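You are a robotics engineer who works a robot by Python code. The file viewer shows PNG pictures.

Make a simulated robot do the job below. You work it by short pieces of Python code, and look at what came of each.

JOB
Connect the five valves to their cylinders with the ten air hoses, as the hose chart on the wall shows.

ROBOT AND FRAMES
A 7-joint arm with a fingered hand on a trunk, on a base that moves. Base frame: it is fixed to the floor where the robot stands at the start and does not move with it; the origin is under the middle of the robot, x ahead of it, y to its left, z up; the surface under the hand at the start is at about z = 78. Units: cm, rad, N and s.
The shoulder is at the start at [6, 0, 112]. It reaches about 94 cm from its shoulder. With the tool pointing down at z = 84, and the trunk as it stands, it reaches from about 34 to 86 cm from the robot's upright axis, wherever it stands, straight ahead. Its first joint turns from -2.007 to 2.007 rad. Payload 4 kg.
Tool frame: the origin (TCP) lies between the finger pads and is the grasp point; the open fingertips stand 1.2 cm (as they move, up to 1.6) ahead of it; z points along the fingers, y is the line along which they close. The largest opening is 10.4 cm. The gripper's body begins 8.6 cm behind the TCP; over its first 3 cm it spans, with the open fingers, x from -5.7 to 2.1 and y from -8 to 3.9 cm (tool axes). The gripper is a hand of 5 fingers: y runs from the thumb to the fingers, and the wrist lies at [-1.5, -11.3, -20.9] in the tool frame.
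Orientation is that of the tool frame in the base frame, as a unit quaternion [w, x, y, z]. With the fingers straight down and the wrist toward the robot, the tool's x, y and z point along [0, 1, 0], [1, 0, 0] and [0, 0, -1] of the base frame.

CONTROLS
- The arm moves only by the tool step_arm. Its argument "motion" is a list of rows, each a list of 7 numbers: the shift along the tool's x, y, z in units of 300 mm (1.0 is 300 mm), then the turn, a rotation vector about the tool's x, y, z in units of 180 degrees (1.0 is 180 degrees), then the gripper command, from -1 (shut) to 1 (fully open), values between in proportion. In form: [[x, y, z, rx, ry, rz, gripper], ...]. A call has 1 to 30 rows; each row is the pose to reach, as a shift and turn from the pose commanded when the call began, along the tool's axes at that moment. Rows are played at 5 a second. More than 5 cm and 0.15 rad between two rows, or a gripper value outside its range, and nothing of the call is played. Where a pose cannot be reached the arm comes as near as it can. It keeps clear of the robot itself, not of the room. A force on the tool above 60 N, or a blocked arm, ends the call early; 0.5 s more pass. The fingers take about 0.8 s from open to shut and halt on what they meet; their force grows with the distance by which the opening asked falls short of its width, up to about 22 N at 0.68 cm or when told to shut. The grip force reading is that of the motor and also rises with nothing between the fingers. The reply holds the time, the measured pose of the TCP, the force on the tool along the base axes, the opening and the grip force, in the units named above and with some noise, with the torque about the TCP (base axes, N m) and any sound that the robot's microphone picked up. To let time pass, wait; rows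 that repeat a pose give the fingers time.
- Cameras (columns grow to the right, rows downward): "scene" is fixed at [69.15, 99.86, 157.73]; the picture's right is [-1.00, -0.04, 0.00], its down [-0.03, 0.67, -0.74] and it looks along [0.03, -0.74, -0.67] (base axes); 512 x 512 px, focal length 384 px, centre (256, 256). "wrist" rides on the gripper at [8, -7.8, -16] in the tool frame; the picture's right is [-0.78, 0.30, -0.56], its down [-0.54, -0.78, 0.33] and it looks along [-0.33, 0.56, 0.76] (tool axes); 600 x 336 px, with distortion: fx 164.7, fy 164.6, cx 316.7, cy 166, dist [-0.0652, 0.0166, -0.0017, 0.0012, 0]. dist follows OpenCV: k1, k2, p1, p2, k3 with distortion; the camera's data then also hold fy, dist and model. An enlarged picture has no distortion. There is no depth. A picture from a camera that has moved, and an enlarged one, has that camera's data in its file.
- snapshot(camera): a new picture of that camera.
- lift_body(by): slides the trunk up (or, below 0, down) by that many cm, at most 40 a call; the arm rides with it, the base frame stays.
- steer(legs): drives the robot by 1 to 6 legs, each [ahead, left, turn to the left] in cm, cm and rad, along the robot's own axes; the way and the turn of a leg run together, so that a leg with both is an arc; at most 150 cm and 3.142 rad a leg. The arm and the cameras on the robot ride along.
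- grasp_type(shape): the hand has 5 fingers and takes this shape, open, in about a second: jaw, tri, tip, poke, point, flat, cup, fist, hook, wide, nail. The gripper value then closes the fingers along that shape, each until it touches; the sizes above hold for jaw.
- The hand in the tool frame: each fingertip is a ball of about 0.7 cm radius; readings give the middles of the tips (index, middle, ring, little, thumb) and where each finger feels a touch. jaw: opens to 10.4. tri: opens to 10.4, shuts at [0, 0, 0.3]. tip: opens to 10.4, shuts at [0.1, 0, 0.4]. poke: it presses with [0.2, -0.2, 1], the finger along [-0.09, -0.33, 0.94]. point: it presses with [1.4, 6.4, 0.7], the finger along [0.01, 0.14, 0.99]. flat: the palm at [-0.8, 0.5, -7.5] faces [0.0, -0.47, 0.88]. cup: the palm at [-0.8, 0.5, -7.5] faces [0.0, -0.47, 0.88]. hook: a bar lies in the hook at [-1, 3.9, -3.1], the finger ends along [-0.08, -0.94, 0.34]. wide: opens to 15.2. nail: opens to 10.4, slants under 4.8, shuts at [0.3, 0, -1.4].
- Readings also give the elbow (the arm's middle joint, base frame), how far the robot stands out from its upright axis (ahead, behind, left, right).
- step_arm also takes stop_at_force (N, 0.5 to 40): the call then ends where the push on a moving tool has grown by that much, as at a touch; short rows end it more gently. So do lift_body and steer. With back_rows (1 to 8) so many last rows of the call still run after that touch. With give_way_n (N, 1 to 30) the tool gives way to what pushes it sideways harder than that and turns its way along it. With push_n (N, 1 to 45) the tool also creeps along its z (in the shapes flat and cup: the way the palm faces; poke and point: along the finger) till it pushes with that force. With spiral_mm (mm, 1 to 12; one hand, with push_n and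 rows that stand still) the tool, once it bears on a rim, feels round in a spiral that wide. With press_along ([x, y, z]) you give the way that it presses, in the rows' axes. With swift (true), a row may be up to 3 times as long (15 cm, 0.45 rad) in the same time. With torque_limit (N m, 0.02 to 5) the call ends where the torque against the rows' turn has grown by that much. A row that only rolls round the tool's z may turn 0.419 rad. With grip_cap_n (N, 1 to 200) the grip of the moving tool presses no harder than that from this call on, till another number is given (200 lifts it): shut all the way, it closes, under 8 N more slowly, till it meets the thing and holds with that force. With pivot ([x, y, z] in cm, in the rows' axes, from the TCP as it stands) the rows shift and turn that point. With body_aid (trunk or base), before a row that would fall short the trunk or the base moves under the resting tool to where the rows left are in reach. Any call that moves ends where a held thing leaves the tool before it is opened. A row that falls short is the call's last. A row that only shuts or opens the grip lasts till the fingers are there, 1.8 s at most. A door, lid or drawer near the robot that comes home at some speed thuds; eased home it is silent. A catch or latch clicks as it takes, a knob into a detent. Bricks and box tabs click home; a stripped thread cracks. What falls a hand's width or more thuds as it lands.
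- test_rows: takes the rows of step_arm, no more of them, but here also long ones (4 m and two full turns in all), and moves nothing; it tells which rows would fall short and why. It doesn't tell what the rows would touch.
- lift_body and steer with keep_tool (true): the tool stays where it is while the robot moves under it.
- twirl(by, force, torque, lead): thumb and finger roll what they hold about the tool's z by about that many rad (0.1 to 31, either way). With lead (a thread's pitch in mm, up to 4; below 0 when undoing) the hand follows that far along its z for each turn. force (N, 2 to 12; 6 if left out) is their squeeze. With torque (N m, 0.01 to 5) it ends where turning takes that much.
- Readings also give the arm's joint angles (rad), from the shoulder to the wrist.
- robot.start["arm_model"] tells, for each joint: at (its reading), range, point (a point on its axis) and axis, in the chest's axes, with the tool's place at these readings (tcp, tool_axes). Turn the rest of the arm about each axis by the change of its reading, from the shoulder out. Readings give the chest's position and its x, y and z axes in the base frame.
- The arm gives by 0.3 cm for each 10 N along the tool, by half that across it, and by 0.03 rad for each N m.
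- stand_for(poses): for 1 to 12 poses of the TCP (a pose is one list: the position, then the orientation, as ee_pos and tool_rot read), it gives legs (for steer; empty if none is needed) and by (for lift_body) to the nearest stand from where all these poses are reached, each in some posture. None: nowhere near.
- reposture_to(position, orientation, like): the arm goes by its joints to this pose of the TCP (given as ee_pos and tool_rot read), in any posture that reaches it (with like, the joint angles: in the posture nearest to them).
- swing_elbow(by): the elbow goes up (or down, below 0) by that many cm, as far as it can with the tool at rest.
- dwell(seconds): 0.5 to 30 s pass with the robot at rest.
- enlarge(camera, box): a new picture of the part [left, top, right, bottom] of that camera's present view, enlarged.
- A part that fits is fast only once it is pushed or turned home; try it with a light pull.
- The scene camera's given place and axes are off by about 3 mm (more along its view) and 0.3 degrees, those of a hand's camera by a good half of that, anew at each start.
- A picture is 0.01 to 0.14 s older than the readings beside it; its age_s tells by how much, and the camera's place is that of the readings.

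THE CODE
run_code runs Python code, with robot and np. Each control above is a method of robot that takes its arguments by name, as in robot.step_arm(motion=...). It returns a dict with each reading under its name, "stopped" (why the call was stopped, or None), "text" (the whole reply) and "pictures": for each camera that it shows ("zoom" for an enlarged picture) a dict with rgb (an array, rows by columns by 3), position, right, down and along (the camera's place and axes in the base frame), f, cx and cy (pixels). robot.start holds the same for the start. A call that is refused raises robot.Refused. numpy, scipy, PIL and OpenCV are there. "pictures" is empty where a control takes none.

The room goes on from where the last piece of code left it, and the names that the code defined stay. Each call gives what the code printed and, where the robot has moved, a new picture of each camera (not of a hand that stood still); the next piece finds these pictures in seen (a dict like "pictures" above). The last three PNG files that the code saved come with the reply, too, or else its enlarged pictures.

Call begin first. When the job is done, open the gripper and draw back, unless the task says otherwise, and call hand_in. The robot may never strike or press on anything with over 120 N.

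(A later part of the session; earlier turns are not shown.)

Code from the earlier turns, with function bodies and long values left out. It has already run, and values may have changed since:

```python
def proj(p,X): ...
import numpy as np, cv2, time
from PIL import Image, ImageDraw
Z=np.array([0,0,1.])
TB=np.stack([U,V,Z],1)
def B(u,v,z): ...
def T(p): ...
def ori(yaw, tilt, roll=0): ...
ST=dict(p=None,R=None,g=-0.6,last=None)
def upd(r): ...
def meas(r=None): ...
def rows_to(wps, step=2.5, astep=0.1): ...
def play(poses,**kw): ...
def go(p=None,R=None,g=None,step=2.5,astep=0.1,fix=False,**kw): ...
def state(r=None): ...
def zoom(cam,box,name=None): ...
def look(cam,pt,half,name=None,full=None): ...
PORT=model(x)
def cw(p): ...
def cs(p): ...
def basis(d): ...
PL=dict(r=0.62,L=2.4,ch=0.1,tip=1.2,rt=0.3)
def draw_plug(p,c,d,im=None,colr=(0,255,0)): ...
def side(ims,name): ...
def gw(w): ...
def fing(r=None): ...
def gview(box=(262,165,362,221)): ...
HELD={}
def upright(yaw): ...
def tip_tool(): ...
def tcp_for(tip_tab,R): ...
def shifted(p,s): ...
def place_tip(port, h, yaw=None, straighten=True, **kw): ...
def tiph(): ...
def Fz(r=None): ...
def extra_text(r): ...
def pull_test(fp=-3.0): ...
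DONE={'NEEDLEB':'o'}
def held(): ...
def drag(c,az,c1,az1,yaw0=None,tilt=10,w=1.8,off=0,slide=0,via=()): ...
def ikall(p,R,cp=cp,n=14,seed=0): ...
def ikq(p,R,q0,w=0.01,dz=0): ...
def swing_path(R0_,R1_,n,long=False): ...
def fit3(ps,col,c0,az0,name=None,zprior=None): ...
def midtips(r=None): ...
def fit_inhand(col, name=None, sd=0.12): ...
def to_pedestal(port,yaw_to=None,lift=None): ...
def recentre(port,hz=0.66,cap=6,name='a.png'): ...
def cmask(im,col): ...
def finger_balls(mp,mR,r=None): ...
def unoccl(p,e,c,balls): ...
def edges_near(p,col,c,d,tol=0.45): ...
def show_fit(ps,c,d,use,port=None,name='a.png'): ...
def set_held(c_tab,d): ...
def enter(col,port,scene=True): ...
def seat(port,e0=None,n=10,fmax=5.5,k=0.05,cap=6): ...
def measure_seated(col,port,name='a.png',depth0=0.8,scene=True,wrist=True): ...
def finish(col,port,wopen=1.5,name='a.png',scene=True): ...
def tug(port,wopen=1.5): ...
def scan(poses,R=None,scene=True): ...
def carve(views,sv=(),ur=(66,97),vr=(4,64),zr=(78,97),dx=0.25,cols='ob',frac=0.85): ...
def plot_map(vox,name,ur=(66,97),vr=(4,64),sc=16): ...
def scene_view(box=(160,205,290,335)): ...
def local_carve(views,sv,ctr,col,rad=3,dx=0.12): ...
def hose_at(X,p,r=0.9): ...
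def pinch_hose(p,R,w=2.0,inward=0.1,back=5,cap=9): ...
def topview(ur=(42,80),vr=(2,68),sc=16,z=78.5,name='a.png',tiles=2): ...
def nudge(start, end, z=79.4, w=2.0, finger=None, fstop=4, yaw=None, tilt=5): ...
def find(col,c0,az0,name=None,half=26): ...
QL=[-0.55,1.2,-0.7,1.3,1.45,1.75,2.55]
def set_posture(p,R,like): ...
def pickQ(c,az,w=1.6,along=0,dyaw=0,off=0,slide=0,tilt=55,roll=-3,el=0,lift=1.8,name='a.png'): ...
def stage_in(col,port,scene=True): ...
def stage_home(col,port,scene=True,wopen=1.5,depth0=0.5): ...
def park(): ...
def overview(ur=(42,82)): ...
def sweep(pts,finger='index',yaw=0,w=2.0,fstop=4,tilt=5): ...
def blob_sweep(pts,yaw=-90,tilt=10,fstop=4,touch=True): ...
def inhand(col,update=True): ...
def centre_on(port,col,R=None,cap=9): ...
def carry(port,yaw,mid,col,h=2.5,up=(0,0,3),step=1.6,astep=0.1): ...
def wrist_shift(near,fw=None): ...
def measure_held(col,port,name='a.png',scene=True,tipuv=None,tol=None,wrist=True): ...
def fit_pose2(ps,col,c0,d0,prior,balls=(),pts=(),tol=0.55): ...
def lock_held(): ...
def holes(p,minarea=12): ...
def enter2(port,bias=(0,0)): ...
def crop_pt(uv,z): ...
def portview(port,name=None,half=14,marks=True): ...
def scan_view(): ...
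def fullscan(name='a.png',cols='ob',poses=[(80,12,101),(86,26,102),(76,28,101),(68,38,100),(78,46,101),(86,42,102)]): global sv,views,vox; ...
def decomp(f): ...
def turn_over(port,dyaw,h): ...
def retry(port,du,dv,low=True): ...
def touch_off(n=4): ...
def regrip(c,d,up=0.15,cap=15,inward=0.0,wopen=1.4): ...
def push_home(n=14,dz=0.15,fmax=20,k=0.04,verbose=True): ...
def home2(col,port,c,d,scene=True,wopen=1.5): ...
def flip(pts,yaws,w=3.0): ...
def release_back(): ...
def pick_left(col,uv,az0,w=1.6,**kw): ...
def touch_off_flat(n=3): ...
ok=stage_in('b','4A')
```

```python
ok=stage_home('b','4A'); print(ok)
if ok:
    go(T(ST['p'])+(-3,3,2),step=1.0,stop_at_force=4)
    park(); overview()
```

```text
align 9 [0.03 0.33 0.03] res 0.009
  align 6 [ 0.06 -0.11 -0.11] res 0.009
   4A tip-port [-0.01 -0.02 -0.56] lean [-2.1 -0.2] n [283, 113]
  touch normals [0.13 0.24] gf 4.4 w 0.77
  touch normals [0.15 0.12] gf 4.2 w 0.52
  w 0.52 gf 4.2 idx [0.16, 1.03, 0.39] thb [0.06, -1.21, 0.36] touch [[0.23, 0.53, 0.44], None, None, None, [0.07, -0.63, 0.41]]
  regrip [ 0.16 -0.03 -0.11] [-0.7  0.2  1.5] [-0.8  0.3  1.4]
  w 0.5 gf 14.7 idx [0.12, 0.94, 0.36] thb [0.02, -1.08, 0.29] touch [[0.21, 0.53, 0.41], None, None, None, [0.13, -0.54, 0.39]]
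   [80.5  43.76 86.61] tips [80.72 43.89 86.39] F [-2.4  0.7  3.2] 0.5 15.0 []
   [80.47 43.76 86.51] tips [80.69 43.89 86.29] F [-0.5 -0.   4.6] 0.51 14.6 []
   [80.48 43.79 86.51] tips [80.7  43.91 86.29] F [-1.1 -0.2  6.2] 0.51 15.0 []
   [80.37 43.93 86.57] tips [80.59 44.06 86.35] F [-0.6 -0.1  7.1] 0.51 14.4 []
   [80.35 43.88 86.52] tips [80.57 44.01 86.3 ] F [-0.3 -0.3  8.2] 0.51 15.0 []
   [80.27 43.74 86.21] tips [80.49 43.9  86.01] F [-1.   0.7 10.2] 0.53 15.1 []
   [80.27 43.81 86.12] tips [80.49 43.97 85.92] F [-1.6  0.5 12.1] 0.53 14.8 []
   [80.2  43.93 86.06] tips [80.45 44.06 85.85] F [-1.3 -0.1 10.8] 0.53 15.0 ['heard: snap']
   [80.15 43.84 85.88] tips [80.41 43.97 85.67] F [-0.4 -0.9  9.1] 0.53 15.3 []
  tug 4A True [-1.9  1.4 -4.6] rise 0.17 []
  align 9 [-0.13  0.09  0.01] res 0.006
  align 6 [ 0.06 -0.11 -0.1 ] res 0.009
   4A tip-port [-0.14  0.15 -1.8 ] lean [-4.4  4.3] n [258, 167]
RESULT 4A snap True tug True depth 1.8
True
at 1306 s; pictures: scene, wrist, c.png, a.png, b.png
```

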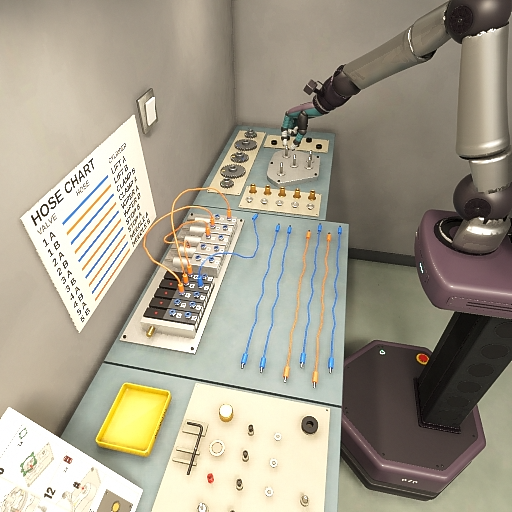

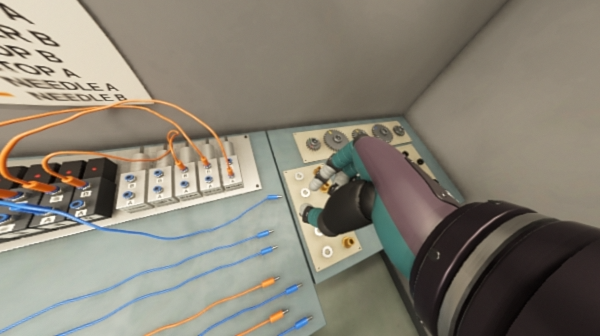

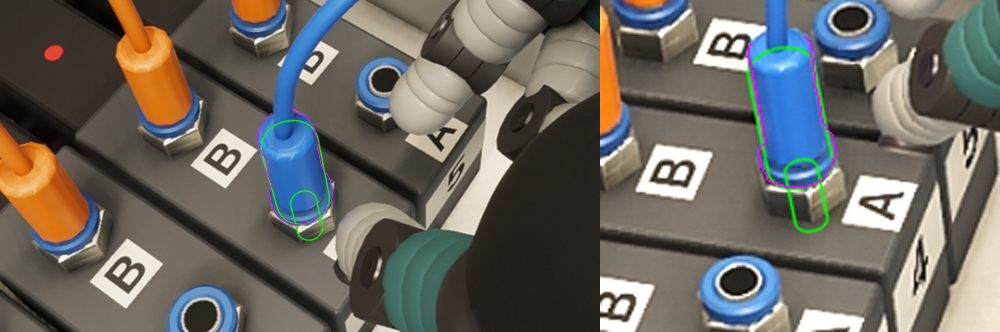

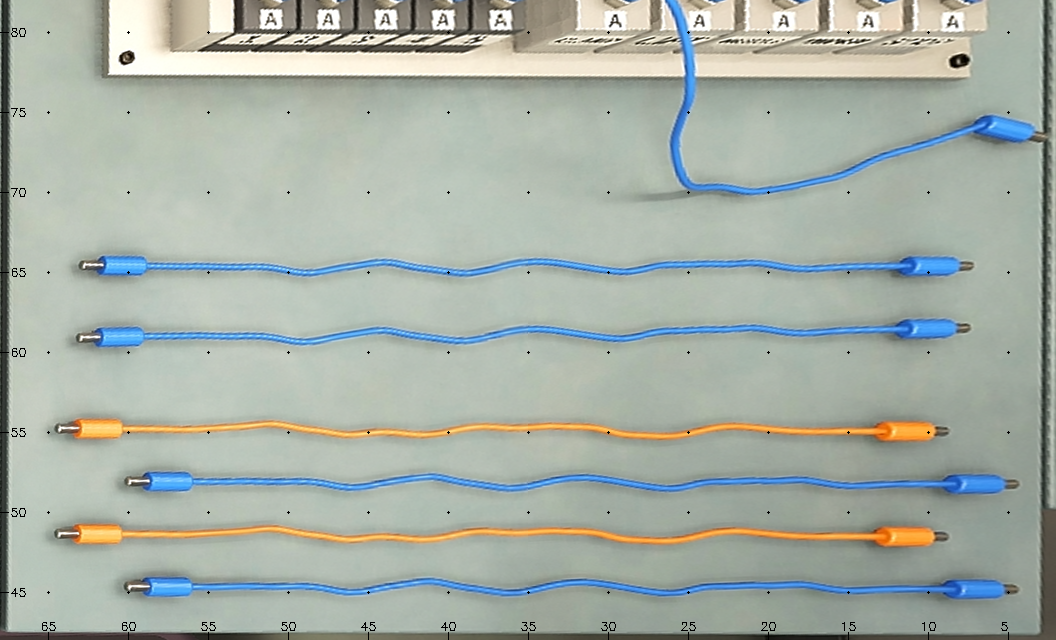

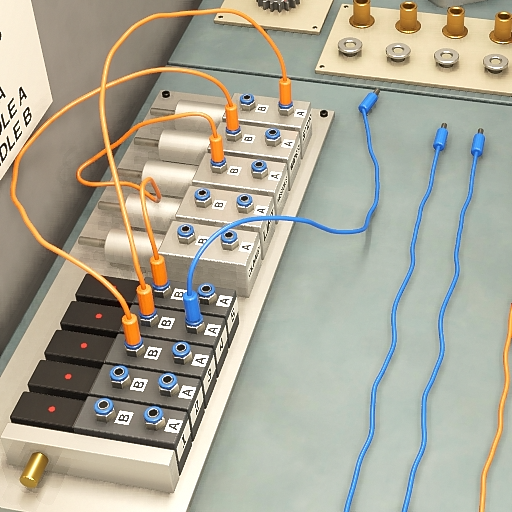

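```python
decomp(drag); decomp(blob_sweep); decomp(nudge)
c,az=find('b',(73.9,5.2),-103,name='c.png')
```

```text
def drag (c, az, c1, az1, yaw0=None, tilt=10, w=1.8, off=0, slide=0, via=()) : if_not_none yaw0 ->L18; ->L20; yaw0=yaw0; Rg=ori(yaw0,tilt,2); y=Rg[((None:None),1)].copy(); y[2]=0; <CALL_FUNCTION_EX 0>; pg=((c-(Rg@G))+(off*y)); go((T(pg)+(0, 0, 4)),Rg,gw(w)); go((T(pg)+(0, 0, 1.5)),step=1); servo((pg+(1.5*Z)),Rg,n=2,tol=0.08); if_false slide ->L452; go((T(ST['p'])-(0, 0, 0.85)),step=0.2,stop_at_force=2); go(T((ST['p']+(slide*y))),step=0.25,stop_at_force=4); r=go((T(ST['p'])-(0, 0, 1.8)),step=0.15,stop_at_force=1.5); r=play(([(ST['p'],ST['R'],-1)]*1),grip_cap_n=3); r=upd(robot.dwell(seconds=0.5)); print(heights(),Fz().round(1)); fing(); g0=(ST['p']+(ST['R']@G)); R_=ST['R']; wps=[]; _=next((list(via)+[(c1,az1)])); ck=_[0]; azk=_[1]; Rk=(rz((azk-az))@R_); gk=B(ck[0],ck[1],(g0[2]+0.03)); wps.append(((gk-(Rk@G)),Rk,-1)); ->L846; B; r=play(rows_to(wps,0.5,0.06)); print(heights(),Fz().round(1)); fing(); play(([(ST['p'],ST['R'],gw(w))]*2)); go((T(ST['p'])+(0, 0, 4)),step=1.2); return None

def blob_sweep (pts, yaw=-90, tilt=10, fstop=4, touch=True) : R=ori(yaw,tilt); pts=np.array(pts,float); <CALL_FUNCTION_EX 0>; pg=(pts[0]-(R@G2)); go((T(pg)+(0, 0, 7)),R,gw(0.25),step=2.5); go((T(pg)+(0, 0, 1.6)),step=1.0,stop_at_force=4); servo((pg+(1.6*Z)),R,n=2,tol=0.1); if_false touch ->L348; ->L350; r=T(ST['p'])((0-[0,2.0,1.6]),step=0.2,stop_at_force=2); print(' down',heights(),Fz().round(1),r.get('touch')); if_false touch ->L564; go((T(ST['p'])+(0, 0, 0.08))); _=next(zip(pts[:-1],pts[1:])); a=_[0]; b_=_[1]; r=go(((T(ST['p'])+b_)-a),step=0.3,stop_at_force=fstop); print(' leg',heights(),Fz().round(1)); if_true r['stopped'] ->L788; ->L600; go; ->L796; B; L796:; dd=(pts[-2]-pts[-1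]); go(((T(ST['p'])+((dd/np.linalg.norm(dd))*0.3))+(0, 0, 5)),step=1.2); return None

def nudge (start, end, z=79.4, w=2.0, finger=None, fstop=4, yaw=None, tilt=5) : <LIST_APPEND 1>; s=start(z); <LIST_APPEND 1>; e=end(z); <CALL_FUNCTION_EX 0>; a=np.arctan2((e-s)[(1:None:-1)]); if_not_none finger ->L238; if_false (abs(a)<=90) ->L234; ->L236; finger='index'; if_not_none yaw ->L282; if_false (finger=='thumb') ->L260; ->L280; yaw=(((a+360)%360)-180); R=ori(yaw,tilt); if_false (finger=='thumb') ->L376; ->L434; b=np.array([0,((w/2)+0.7),0.42]); <CALL_FUNCTION_EX 0>; pg=(s-(R@b)); go((T(pg)+(0, 0, 5)),R,gw(w),step=2.5); go((T(pg)+(0, 0, 1.6)),step=1.2); servo((pg+(1.6*Z)),R,n=2,tol=0.1); r=go((T(ST['p'])-(0, 0, 1.6)),step=0.25,stop_at_force=fstop); print(' nudge down',heights(),Fz().round(1)); r=go(((T(ST['p'])+e)-s),step=0.35,stop_at_force=fstop); print(' nudge end',Fz().round(1)); go(((T(ST['p'])+(((s-e)/np.linalg.norm((s-e)))*0.2))+(0, 0, 4)),step=1.2); return None

plug [73.93  5.41 78.6 ] az -103.0 el 0 res 0.46
at 1306 s; pictures: c.png
```

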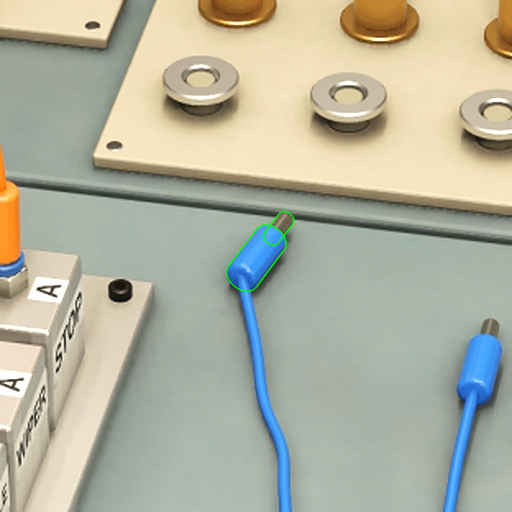

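```python
go((72,8,96),ori(az+90,10),step=3)
drag(c,az,(70.6,7.0),-85,yaw0=az+90)
go((64,4,106),ori(-40,20),step=3.5)
c,az=find('b',(70.6,7),-90,name='c.png'); topview(ur=(55,82))
```

```text
STOPPED: stopped in row 11: the force on the tool changed by as much as was asked; the commanded pose now lies on the row's line, as far along as the tool got
[78.81, 78.99] [-0.4 -0.5  1.5]
  w 0.69 gf 3.3 idx [0.18, 0.91, 0.46] thb [0.06, -1.15, 0.32] touch [[-0.01, 0.58, 0.69], None, None, None, [-0.05, -0.65, 0.51]]
[78.76, 78.97] [-0.4  0.3  0.3]
  w 0.62 gf 2.9 idx [0.09, 1.06, 0.43] thb [0.14, -1.22, 0.3] touch [[0.14, 0.35, 0.46], None, None, None, [-0.03, -0.65, 0.52]]
plug [70.35  7.08 78.6 ] az -84.0 el 0 res 0.88
at 1324 s; pictures: scene, wrist, c.png, a.png
```

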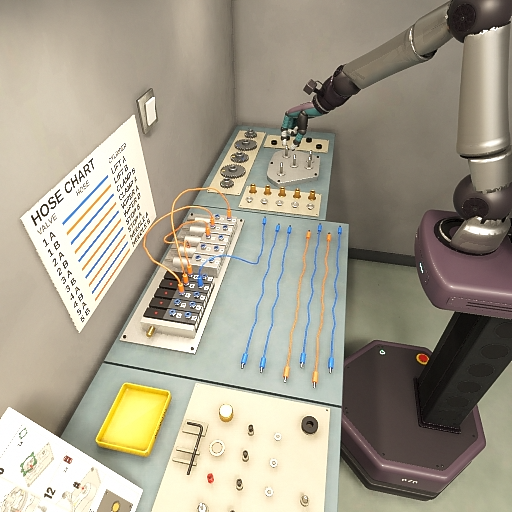

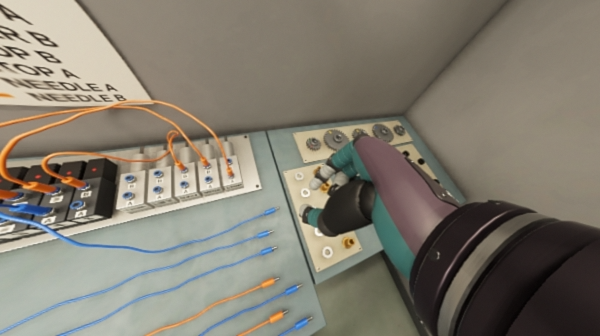

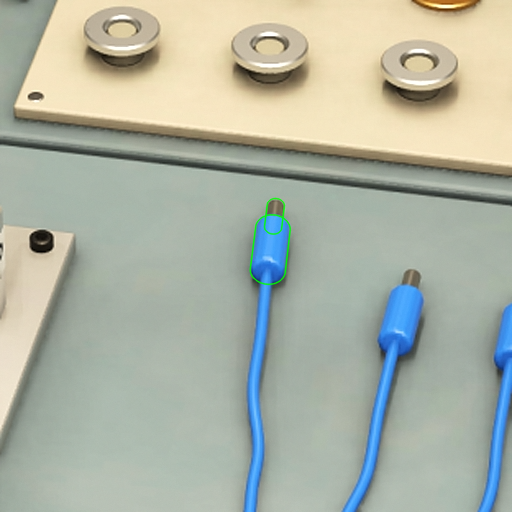

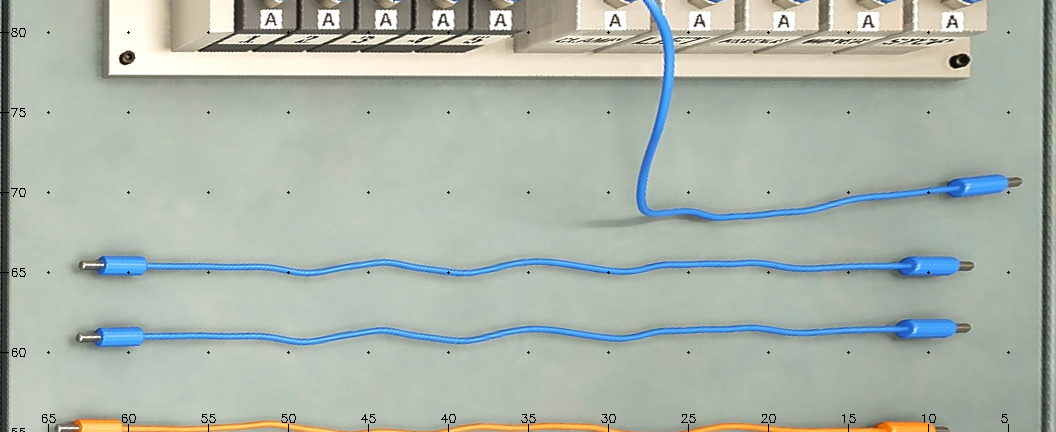

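```python
def pick_right(col,c,az,w=1.6,**kw):
    HELD['tight']=False
    go((min(c[0],68),max(c[1]+4,14),97),ori(az+90,-45),step=3); state()
    ok=pickQ(c,az,w=w,**kw); print(ok)
    if ok:
        go(T(ST['p'])+(0,0.5,3.5),step=0.6); fing()
        off,im=inhand(col); side([im],'c.png'); touch_off_flat()
        HELD['c']=HELD['c0'].copy(); HELD['d']=HELD['d0'].copy()
    return ok
ok=pick_right('b',c,az)
if ok:
    go((72,15,86.5),ori(30,-55,-3),step=1.2,astep=0.07); fing()
    if held(): ok=centre_on('WIPERA','b',ori(38,-55,-3)); print(ok); touch_off_flat()
```

```text
t 1327.8 tcp [67.63 14.05 96.92] F [ 0.2 -0.2  0.6] M [-0.01  0.01 -0.01] w 1.85 gf 0.0 q [-0.33  0.61 -0.59  2.03  0.62 -0.31 -1.08] elb [ 38.  39. 140.] chest [ 12.7  32.4 111.7]
STOPPED: stopped in row 15: the force on the tool changed by as much as was asked; the commanded pose now lies on the row's line, as far along as the tool got
 down [-0.1   0.    0.09] [78.82, 78.8] [-0.2  0.7  1.9] [None, None, None, None, [0.3, -1.97, 1.21]]
 shut [78.75, 78.88] [ 0.3 -0.9  1.6] 0.83
 pressed 2 [78.71, 78.83] [-1.1 -0.5  6.6]
  w 0.86 gf 1.9 idx [0.11, 1.07, 0.43] thb [-0.12, -1.41, 0.29] touch [[0.32, 0.89, 1.03], None, None, None, [0.07, -1.24, 0.71]]
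  w 0.51 gf 2.5 idx [0.14, 0.96, 0.56] thb [0.13, -1.3, 0.34] touch [[0.11, 0.51, 0.43], None, None, None, [0.11, -0.66, 0.5]]
 spread 2.26
True
  w 0.75 gf 3.1 idx [0.08, 0.91, 0.37] thb [-0.08, -1.36, 0.38] touch [[0.17, 0.31, 0.39], None, None, None, [0.03, -0.68, 0.3]]
  inhand off 0.23 angle 34.0 c [ 0.07 -0.27  0.68] gf 3.1 w 0.75 n [86]
  touch normals [0.13 0.05] gf 3.2 w 0.75
  w 0.78 gf 2.7 idx [0.12, 1.01, 0.39] thb [-0.02, -1.29, 0.29] touch [[0.11, 0.4, 0.46], None, None, None, [-0.01, -0.69, 0.31]]
  inhand off 0.24 angle 34.8 c [ 0.23 -0.11  0.5 ] gf 3.2 w 0.8 n [86]
  contact [84.91, 85.03] [ 0.5  0.1 -0.2]
  push [84.84, 85.01] [0.3 0.2 0.5] 1.4
  push [84.78, 84.83] [0.4 0.5 1.3] 0.6
  push [84.67, 84.72] [ 0.1 -0.2  1. ] 0.7
  w 0.63 gf 3.4 idx [0.14, 0.94, 0.4] thb [-0.12, -1.38, 0.32] touch [[0.1, 0.39, 0.41], None, None, None, [-0.12, -0.74, 0.21]]
  inhand off -0.05 angle 36.2 c [-0.04 -0.19  0.34] gf 3.4 w 0.63 n [64]
True
  touch normals [-0.16 -0.04] gf 3.9 w 0.63
at 1359 s; pictures: scene, wrist, a.png, c.png, b.png
```

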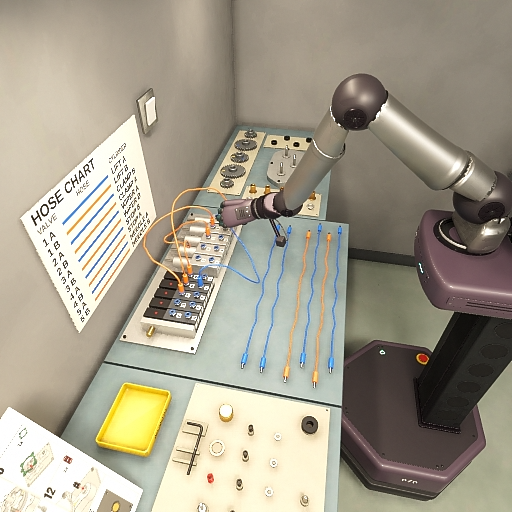

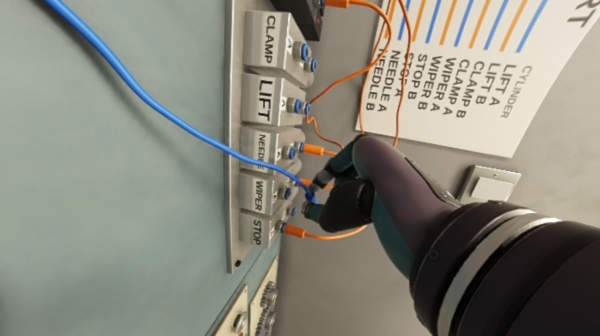

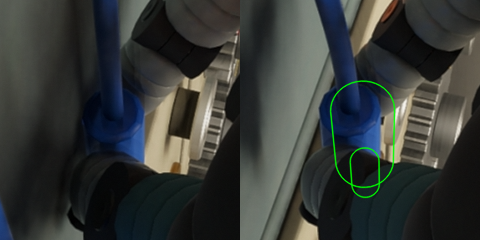

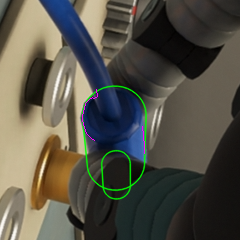

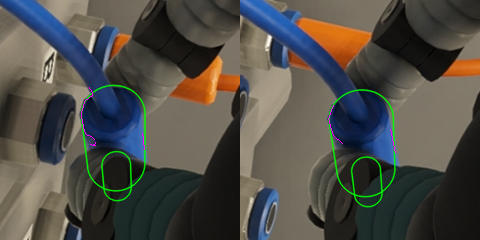

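```python
def swing_to(R1,mid,up=(0,0,3),step=1.4,astep=0.09):
    p0=ST['p'].copy(); R0_=ST['R']; a=p0+TB@np.array(up,float); m=B(*mid)
    poses=rows_to([(a,R0_,-1)],1.0)
    _,ang,tw=swing_path(R0_,R1,2)
    n=int(np.ceil(max(np.hypot(ang,tw)/astep,np.linalg.norm(m-a)/step)))
    Rs,_,_=swing_path(R0_,R1,n)
    for i,R in enumerate(Rs): poses.append((a+(m-a)*(i+1)/n,R,-1))
    r=play(poses); state(); fing()
    return held() and not r['stopped']
R1=upright(0)
ok=swing_to(R1,(74,9,89),up=(-5,0,0.5))
if ok:
    off,im=inhand('b'); side([im],'a.png'); touch_off_flat()
```

```text
t 1365.7 tcp [74.05  8.73 89.08] F [ 0.8 -0.2  0. ] M [ 0.01 -0.01  0.01] w 0.7 gf 3.7 q [ 0.6   1.1  -0.18  1.19 -1.9  -1.09  1.93] elb [ 44.  14. 128.] chest [ 12.8  32.3 111.8]
  w 0.7 gf 3.7 idx [0.14, 0.94, 0.4] thb [-0.12, -1.38, 0.32] touch [[0.05, 0.49, 0.4], None, None, None, [-0.09, -0.65, 0.3]]
  inhand off 0.05 angle 38.0 c [-0.01 -0.23  0.47] gf 3.7 w 0.7 n [84]
  touch normals [-0.07 -0.02] gf 4.1 w 0.7
at 1367 s; pictures: scene, wrist, a.png
```

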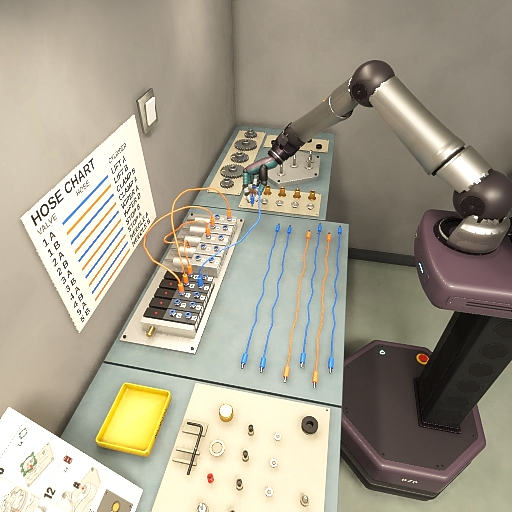

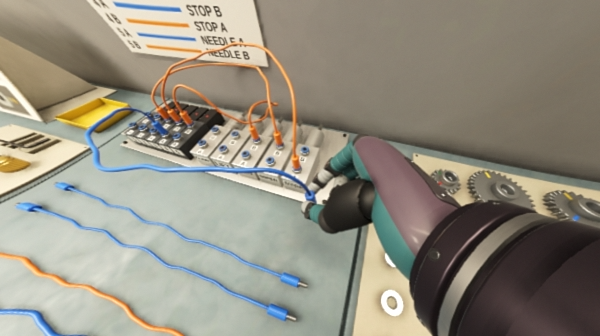

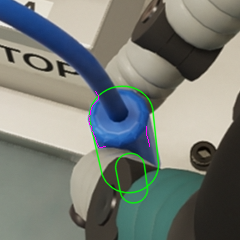

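```python
p1=T(tcp_for(PORT['STOPB']+[0,0,2.0],R1)); print(p1)
r=play(rows_to([(B(82,9.5,p1[2]),R1,-1),(B(84.8,11,p1[2]),R1,-1),(B(*p1),R1,-1)],0.8),stop_at_force=4); state(); fing()
if held(): measure_held('b','STOPB')
```

```text
[81.512 27.075 89.031]
t 1379.3 tcp [81.71 26.99 89.22] F [-0.4 -1.   0.5] M [ 0.   -0.02  0.01] w 0.57 gf 4.6 q [ 0.32  1.03 -0.06  1.32 -1.79 -0.77  1.99] elb [ 47.  23. 130.] chest [ 12.7  32.3 111.8]
  w 0.57 gf 4.6 idx [0.14, 0.94, 0.4] thb [-0.12, -1.38, 0.32] touch [[0.14, 0.34, 0.39], None, None, None, [-0.02, -0.72, 0.4]]
  align 9 [-0.02  0.05 -0.  ] res 0.016
  align 4 [-0.01  0.09  0.06] res 0.013
  tip-port [-3.08 13.33  1.68] lean [ 0.5 -0.6] c [-0.27 -0.23  0.92] d [-0.603  0.012  0.797] off 0.09 n [74, 98]
at 1379 s; pictures: scene, wrist, a.png
```

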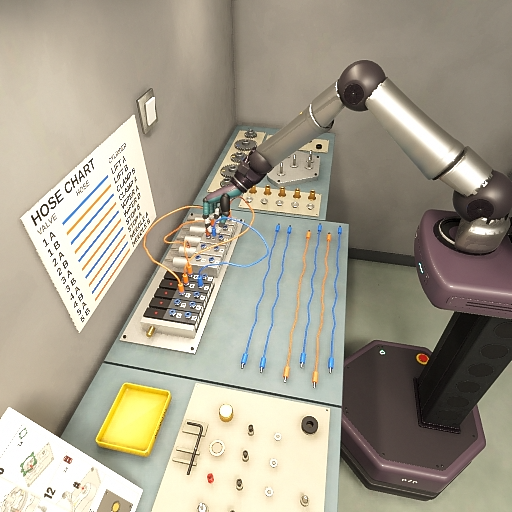

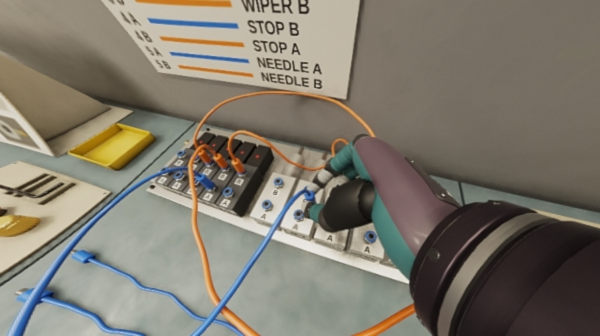

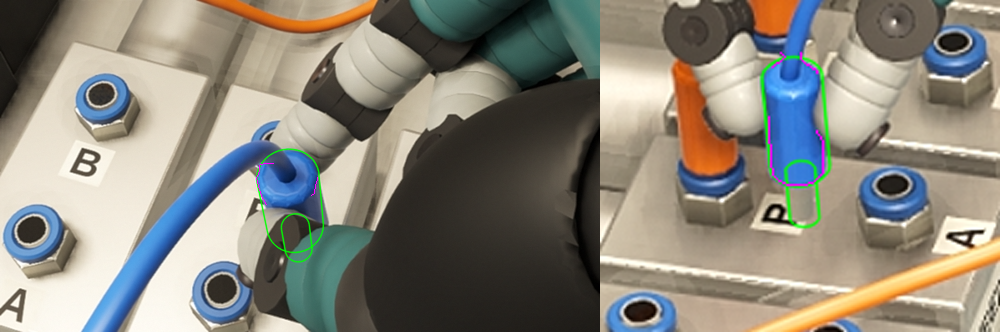

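```python
Image.fromarray(zoom('scene',(170,180,290,300))['rgb']).save('a.png')
Image.fromarray(zoom('wrist',(100,120,440,335))['rgb']).save('b.png')
```

```text
at 1379 s; pictures: a.png, b.png
```

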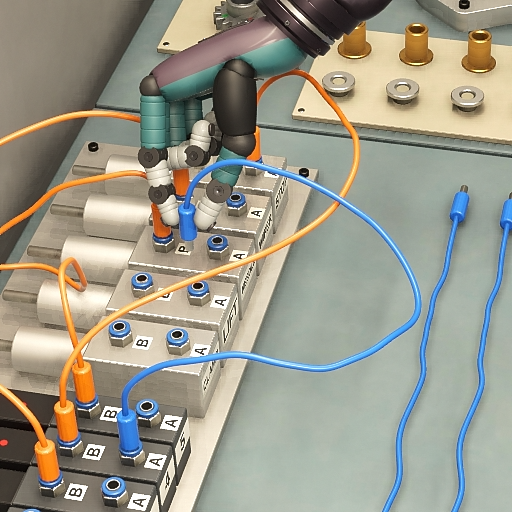

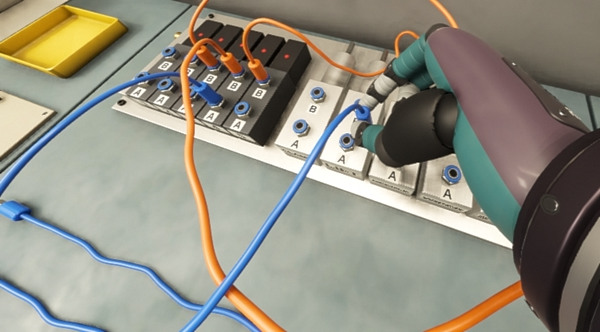

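```python
HELD['c0']=HELD['c'].copy(); HELD['d0']=HELD['d'].copy()
p1=np.array(tcp_for(PORT['STOPB']+[0,0,2.0],R1)); print(p1)
assert abs(p1[0]-84.6)<1 and abs(p1[1]-14)<1
r=play(rows_to([(B(81.3,27,95),R1,-1),(B(83,17,95),R1,-1),(B(p1[0],p1[1],94),R1,-1),(B(*p1),R1,-1)],0.8),stop_at_force=4); state(); fing()
if held(): measure_held('b','STOPB')
```

```text
[84.76  13.731 89.541]
t 1390.1 tcp [84.93 13.56 89.59] F [-0.4 -1.3 -0.6] M [ 0.01 -0.03 -0.02] w 0.57 gf 3.5 q [ 0.47  1.25 -0.16  0.83 -1.95 -1.04  2.22] elb [ 48.  17. 122.] chest [ 12.8  32.3 111.9]
  w 0.57 gf 3.5 idx [0.14, 0.94, 0.4] thb [-0.12, -1.38, 0.32] touch [[0.06, 0.36, 0.41], None, None, None, [0.04, -0.75, 0.34]]
  align 5 [-0.08  0.04 -0.01] res 0.021
  align 3 [-0.01  0.05  0.07] res 0.018
  tip-port [0.29 0.03 2.13] lean [0.7 0.8] c [-0.16 -0.04  0.9 ] d [-0.586  0.015  0.81 ] off 0.19 n [80, 114]
at 1390 s; pictures: scene, wrist, a.png
```

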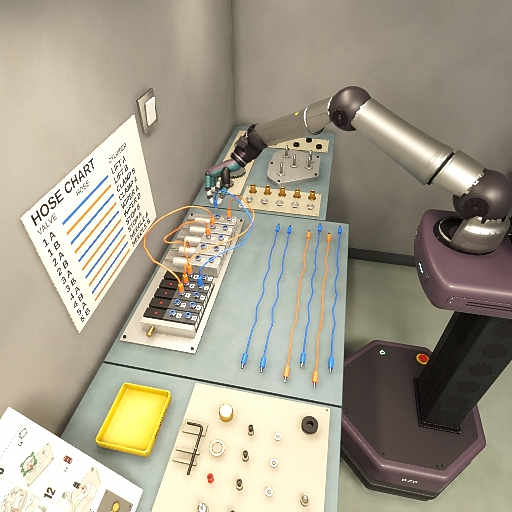

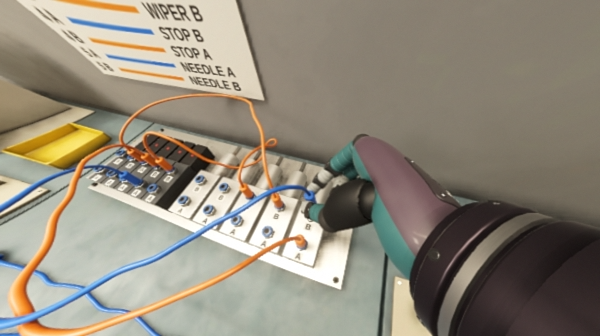

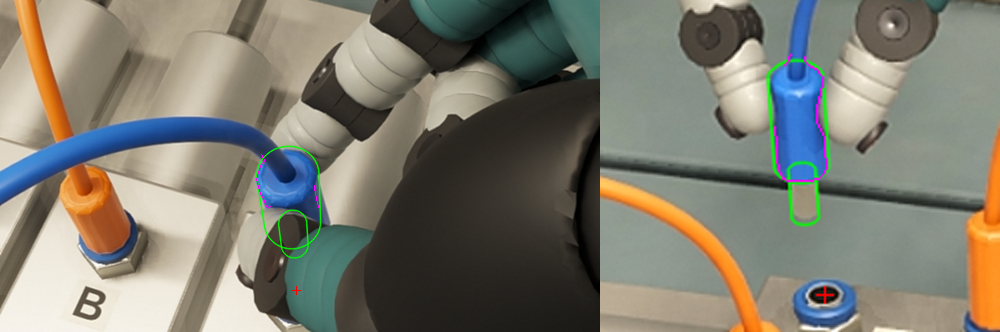

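```python
a=np.radians(45); HELD['d0']=np.array([-np.sin(a),0,np.cos(a)]); HELD['c0']=np.array([-0.35,-0.15,0.8])
measure_held('b','STOPB',tipuv=(805,220))
print(np.degrees(np.arctan2(-HELD['d'][0],HELD['d'][2])))
```

```text
align 5 [-0.08  0.04 -0.01] res 0.021
  align 3 [-0.01  0.05  0.07] res 0.017
  tip-port [0.27 0.1  2.13] lean [0.3 2. ] c [-0.15 -0.05  0.91] d [-0.57   0.009  0.822] off 0.27 n [80, 113]
34.74828171692742
at 1390 s; pictures: a.png
```

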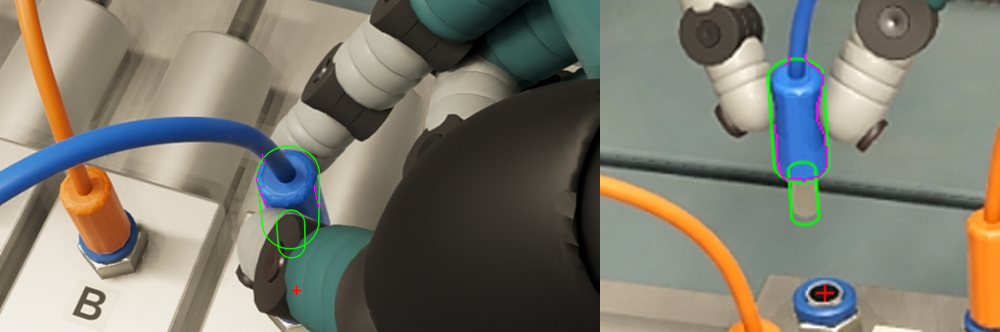

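```python
decomp(cmask); decomp(fit_pose2); decomp(gview)
for n in ['edges','edge_pts','plug_edges','sil_res','contour']:
    if n in globals(): decomp(globals()[n])
im=gview()['rgb']; cr=im[120:270,220:370]
pb=cs(look('scene',T(meas()[0]+meas()[1]@HELD['c'])-(0,0,1.5),36)); cr2=pb['rgb'][120:330,170:340]
def big(a,k=4): return cv2.resize(a,None,fx=k,fy=k,interpolation=cv2.INTER_CUBIC)
m=cmask(im,'b')[120:270,220:370]
side([big(cr),big(np.dstack([m>0]*3).astype(np.uint8)*255)],'a.png')
print(im[205,305:335:2])
```

```text
def cmask (im, col) : hsv=cv2.cvtColor(im,cv2.COLOR_RGB2HSV); i=next(range(3)); <LIST_APPEND 2>; ->L106; hsv[(Ellipsis,i)].astype(int); i=i; _=[]; h=_[0]; s=_[1]; v=_[2]; if_false (col=='o') ->L290; m=(((h>=3)&((h<=18)|((h<=22)&(v>248))))&(((s>125)&(v>40))|((s>72)&(v>225)))); ->L360; L290:; m=(((h>=96)&(h<=122))&(((s>110)&(v>40))|((s>55)&(v>190)))); L360:; return m.astype(np.uint8); <!SWAP>; ?; <!SWAP>; i=?; <RERAISE 0>

def fit_pose2 (ps, col, c0, d0, prior, balls=(), pts=(), tol=0.55) : _=basis(d0); a=_[0]; b=_[1]; <MAKE_FUNCTION None>; <SET_FUNCTION_ATTRIBUTE 8>; un=<code>; x=np.zeros(5); _=next(((min(0.15,(tol/4)),tol),(0.05,min(0.3,(tol*0.7))),(0.03,min(0.2,(tol*0.5))))); k=_[0]; tl=_[1]; _=un(x); c=_[0]; d=_[1]; p=next(ps); <LIST_APPEND 2>; ->L254; (p,unoccl(p,edges_near(p,col,c,d,tl),c,balls)); p=p; use=[]; _=next(use); p=_[0]; e=_[1]; if_true (len(e)>8) ->L384; ->L340; <LIST_APPEND 2>; ->L340; (p,e); e=e; p=p; use=[]; <MAKE_FUNCTION None>; <SET_FUNCTION_ATTRIBUTE 8>; f=<code>; x=least_squares(f,x).x; ->L208; (k,prior,pts,un,use); return (un(x)+(use)); <!SWAP>; (a,b,c0,d0); <!SWAP>; p=?; <RERAISE 0>; <!SWAP>; ?; <!SWAP>; e=?; p=?; <RERAISE 0>

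def gview (box=(262, 165, 362, 221)) : return zoom('wrist',box)

[[ 34  53  93]
 [ 38  57  97]
 [ 37  56  97]
 [ 38  57  98]
 [ 38  57  96]
 [ 45  63 102]
 [ 50  66 103]
 [ 70  82 113]
 [ 87  96 121]
 [ 89  97 118]
 [142 141 144]
 [208 200 184]
 [207 198 180]
 [209 201 183]
 [209 201 184]]
at 1390 s; pictures: a.png
```

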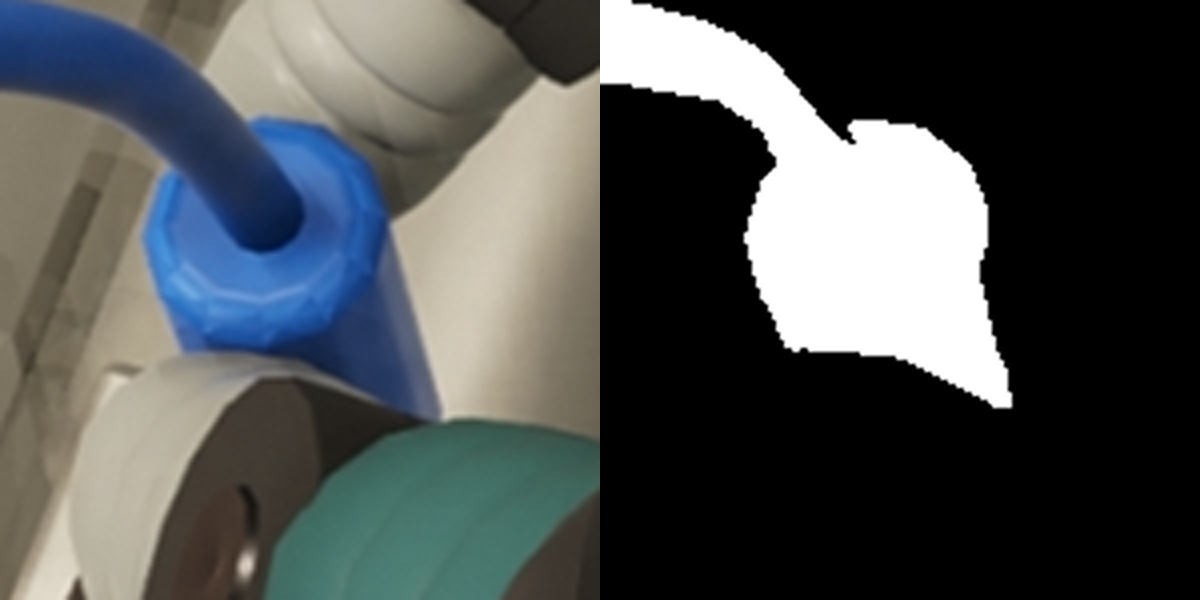

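```python
cmask_old=cmask
def cmask(im,col):
    m=cmask_old(im,col)
    if col=='b':
        a=im.astype(int)
        m=(m>0)|((a[...,2]-a[...,0]>20)&(a[...,2]-a[...,1]>13))
    return m.astype(np.uint8)
measure_held('b','STOPB',tipuv=(805,220))
print(np.degrees(np.arctan2(-HELD['d'][0],HELD['d'][2])))
```

```text
align 6 [-0.06  0.08 -0.05] res 0.015
  align 3 [-0.02  0.05  0.07] res 0.019
  tip-port [0.25 0.15 2.13] lean [0.7 2.6] c [-0.13 -0.1   0.87] d [-0.56   0.015  0.828] off 0.26 n [95, 101]
34.06627955878054
at 1390 s; pictures: a.png
```

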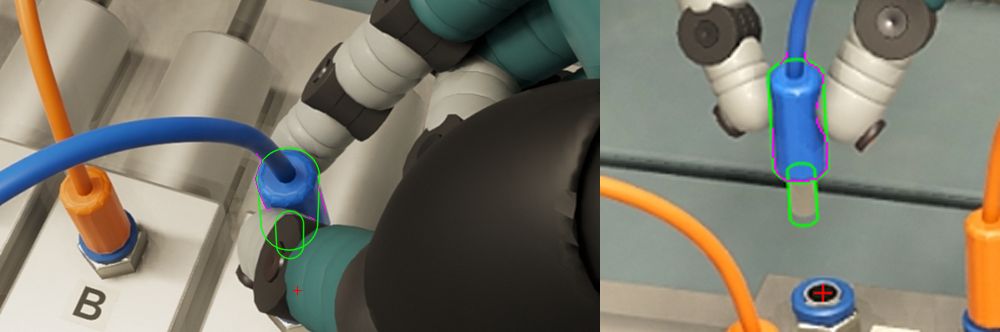

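```python
from scipy.optimize import least_squares
def manual_fit(port,wtop,wslope,stop,stip,name='a.png'):
    mp,mR=meas(); sw=HELD['s']; pa=shifted(cw(gview()),sw); x0,y0,pb=HELD['crop']
    S=lambda q: np.array([(q[0]-600)/2+x0,q[1]/2+y0])
    c0=mp+sw+mR@HELD['c']; d0=mR@HELD['d']; a,b=basis(d0); L=PL['L']; Lt=L/2+PL['tip']
    def un(x):
        d=d0+x[3]*a+x[4]*b; return c0+x[:3],d/np.linalg.norm(d)
    def f(x):
        c,d=un(x); A=c-d*L/2; E=c+d*Lt
        qa=proj(pa,np.array([A,c])); qb=proj(pb,np.array([A,E]))
        r=list((qa[0]-wtop)/1.5)
        if wslope is not None: r.append(((qa[1,0]-qa[0,0])/(qa[1,1]-qa[0,1])-wslope)/0.04)
        if stop is not None: r+=list((qb[0]-S(stop))/1.0)
        if stip is not None: r+=list((qb[1]-S(stip))/1.0)
        mid=mp+sw+mR@midtips(); y=mR[:,1]
        r.append((c-mid)@y/0.15); r.append(d@y/0.06); r.append((c-mid)@np.cross(y,d)/0.25)
        return np.array(r)
    s=least_squares(f,np.zeros(5)); c,d=un(s.x)
    HELD['c']=mR.T@(c-mp-sw); HELD['d']=mR.T@d
    tip=T(c+d*Lt); print('res',s.fun.round(1),'tip-port',(tip-PORT[port]).round(2),'lean',np.degrees(T(d)[:2]).round(1),'c',HELD['c'].round(2),'ang',np.degrees(np.arctan2(-HELD['d'][0],HELD['d'][2])).round(1))
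    show_fit([pa,pb],c,d,[],port,name)
manual_fit('STOPB',(286.8,176),0.32,(796,78),(805,218))
```

```text
res [-0.3  0.7 -1.2 -0.6  0.7 -0.1 -1.3  1.   0.6  0.6] tip-port [ 0.33 -0.18  1.96] lean [ 1.8 -3.2] c [-0.29 -0.06  0.96] ang 39.9
at 1390 s; pictures: a.png
```

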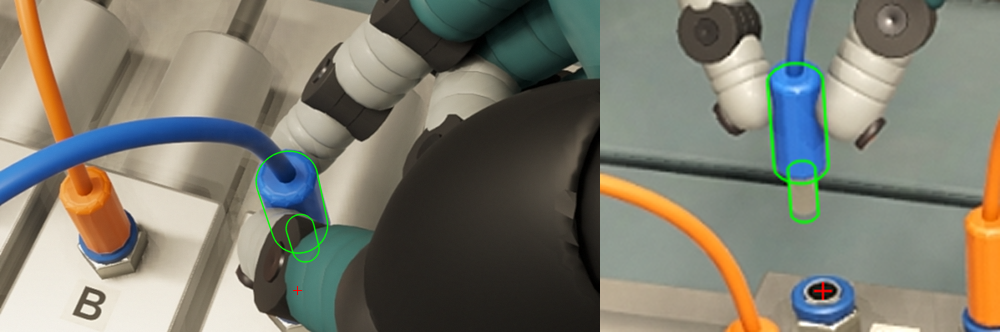

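```python
lock_held()
place_tip('STOPB',0.45)
print((tiph()-PORT['STOPB']).round(2), (HELD['s']).round(2))
portview('STOPB','b.png')
HELD['s']=wrist_shift(PORT['STOPB']); print((tiph()-PORT['STOPB']).round(2))
mp,mR=meas()
Image.fromarray(draw_plug(cw(gview()),mp+mR@HELD['c'],mR@HELD['d'])).save('a.png')
```

```text
[-0.15  0.    0.23] [-0.05  0.09 -0.05]
  align 6 [-0.05  0.21 -0.04] res 0.017
[-0.13  0.13  0.24]
at 1391 s; pictures: scene, wrist, b.png, a.png
```

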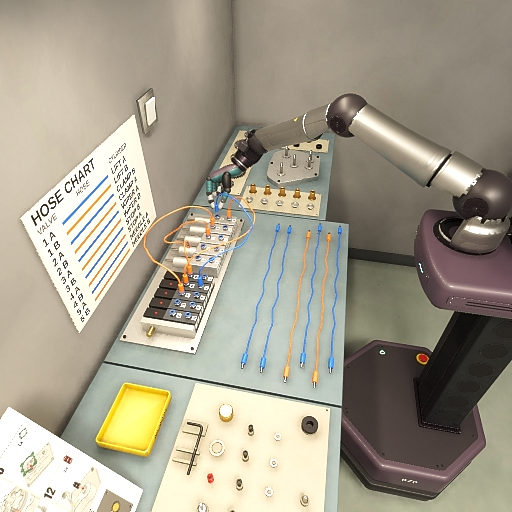

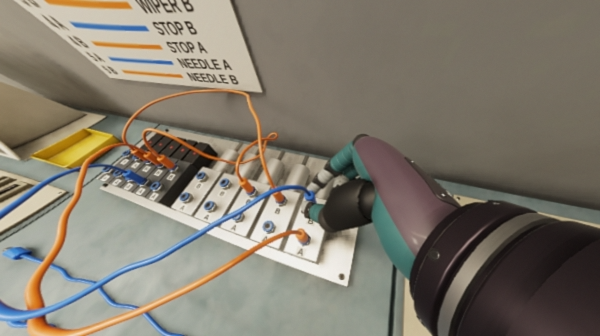

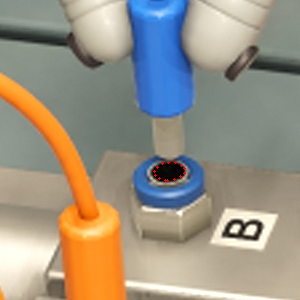

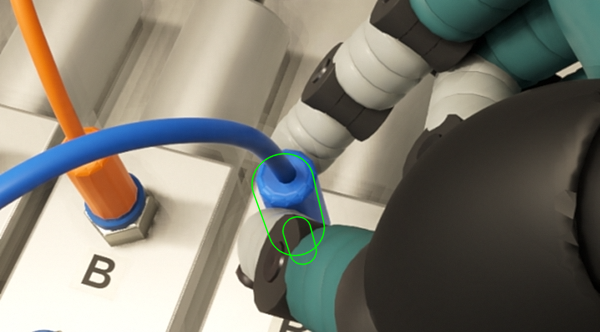

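```python
play(rows_to([(ST['p']+TB@np.array([0,0.05,0])-1.4*Z,ST['R'],-1)],0.1),stop_at_force=2.5)
print(' lowered',(tiph()-PORT['STOPB']).round(2),Fz().round(1)); fing()
portview('STOPB','b.png')
```

```text
STOPPED: stopped in row 13: the force on the tool changed by as much as was asked; the commanded pose now lies on the row's line, as far along as the tool got
 lowered [ 0.05  0.2  -0.4 ] [-0.4  0.1  0.7]
  w 0.56 gf 5.7 idx [0.14, 0.94, 0.4] thb [0.01, -1.29, 0.29] touch [[0.15, 0.45, 0.4], None, None, None, [0.01, -0.74, 0.35]]
at 1394 s; pictures: scene, wrist, b.png
```

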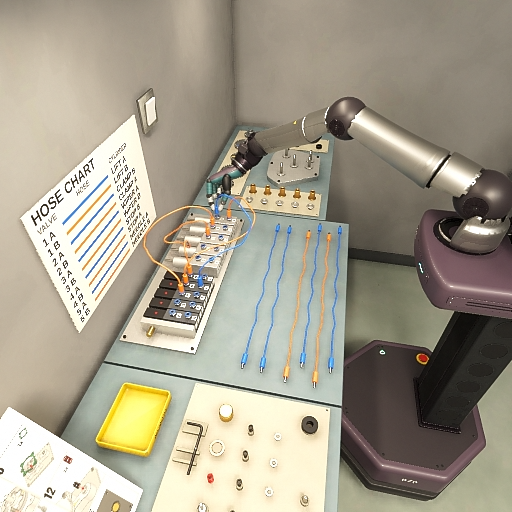

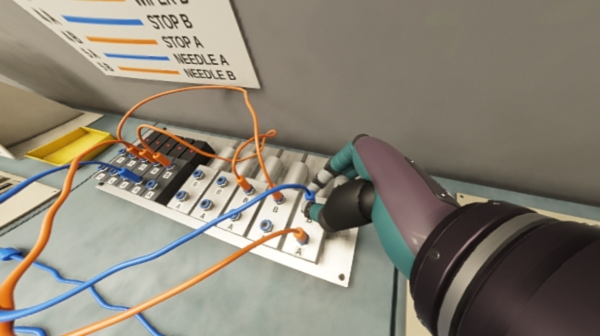

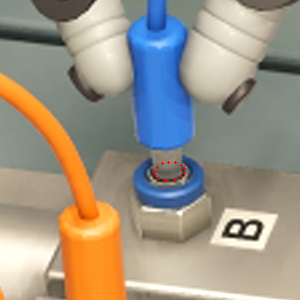

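```python
dep=seat('STOPB',None); print(dep)
portview('STOPB','b.png'); touch_off(2)
```

```text
seat [ 0.04  0.24 -0.41] [-0.   0.3  1.2] 0.58 3.9 []
   seat [ 0.01  0.23 -0.56] [0.4 0.1 1.9] 0.58 9.1 []
   seat [-0.11  0.07 -0.56] [0.1 0.2 3.6] 0.55 9.8 []
   seat [-0.04  0.27 -0.83] [-0.3 -0.1  3.1] 0.55 8.9 []
0.8315022738855333
  touch normals [-0.06  0.12] gf 9.0 w 0.55
at 1399 s; pictures: scene, wrist, b.png
```

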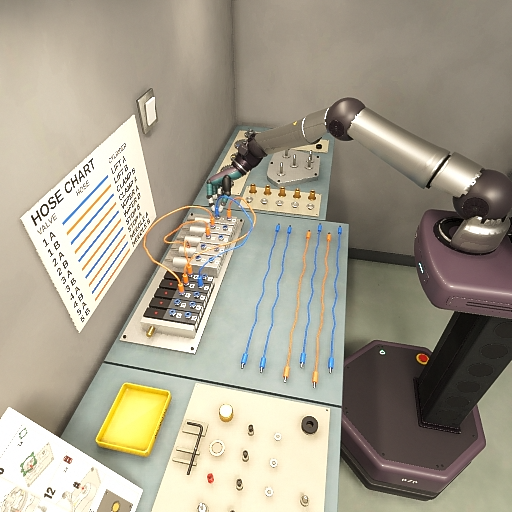

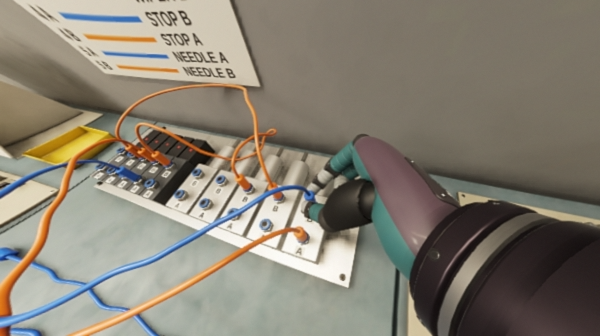

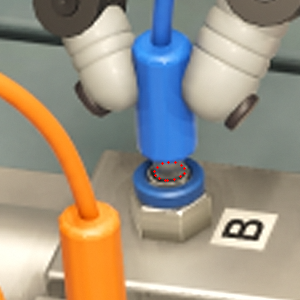

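```python
def home3(col,port,wopen=1.5,scene=True):
    play([(ST['p'],ST['R'],-1)]*3,grip_cap_n=15); fing()
    if not held(): return False
    log=push_home(n=18,fmax=19)
    snapd=any('snap' in str(l[2]) for l in log)
    if not snapd: print('NO SNAP'); return False
    push_home(n=1,fmax=14)
    play([(ST['p']+min(0.055*Fz()[2],0.7)*Z,ST['R'],-1)]*2,grip_cap_n=8)
    play([(ST['p'],ST['R'],gw(wopen))]*3)
    ok=tug(port,wopen)
    portview(port,'c.png',marks=False)
    if ok: DONE[port]=col
    print('RESULT',port,'snap',snapd,'tug',ok)
    return ok
home3('b','STOPB',1.4)
```

```text
w 0.48 gf 14.5 idx [0.04, 0.85, 0.49] thb [-0.11, -1.23, 0.37] touch [[0.07, 0.43, 0.42], None, None, None, [-0.02, -0.68, 0.33]]
   [84.63 13.68 86.73] tips [84.48 13.95 86.47] F [-0.4 -0.1  4. ] 0.47 14.8 []
   [84.74 13.63 86.56] tips [84.6  13.94 86.38] F [-0.1  0.3  6.8] 0.47 15.0 []
   [84.59 13.68 86.6 ] tips [84.45 13.99 86.42] F [-0.1 -0.4  8.2] 0.47 14.9 []
   [84.6  13.69 86.39] tips [84.46 14.   86.21] F [-0.4 -0.2  9.8] 0.47 15.5 []
   [84.63 13.67 86.35] tips [84.43 13.97 86.16] F [-0.8 -0.3 10.4] 0.47 15.2 []
   [84.64 13.65 86.08] tips [84.47 13.94 85.88] F [ 0.5 -0.4 10. ] 0.47 15.3 ['heard: snap']
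   [84.69 13.55 86.24] tips [84.52 13.83 86.04] F [ 0.2 -0.3  9.2] 0.47 15.1 []
  tug STOPB True [-0.3 -0.4 -4.8] rise 0.34 []
RESULT STOPB snap True tug True
at 1416 s; pictures: scene, wrist, c.png
```

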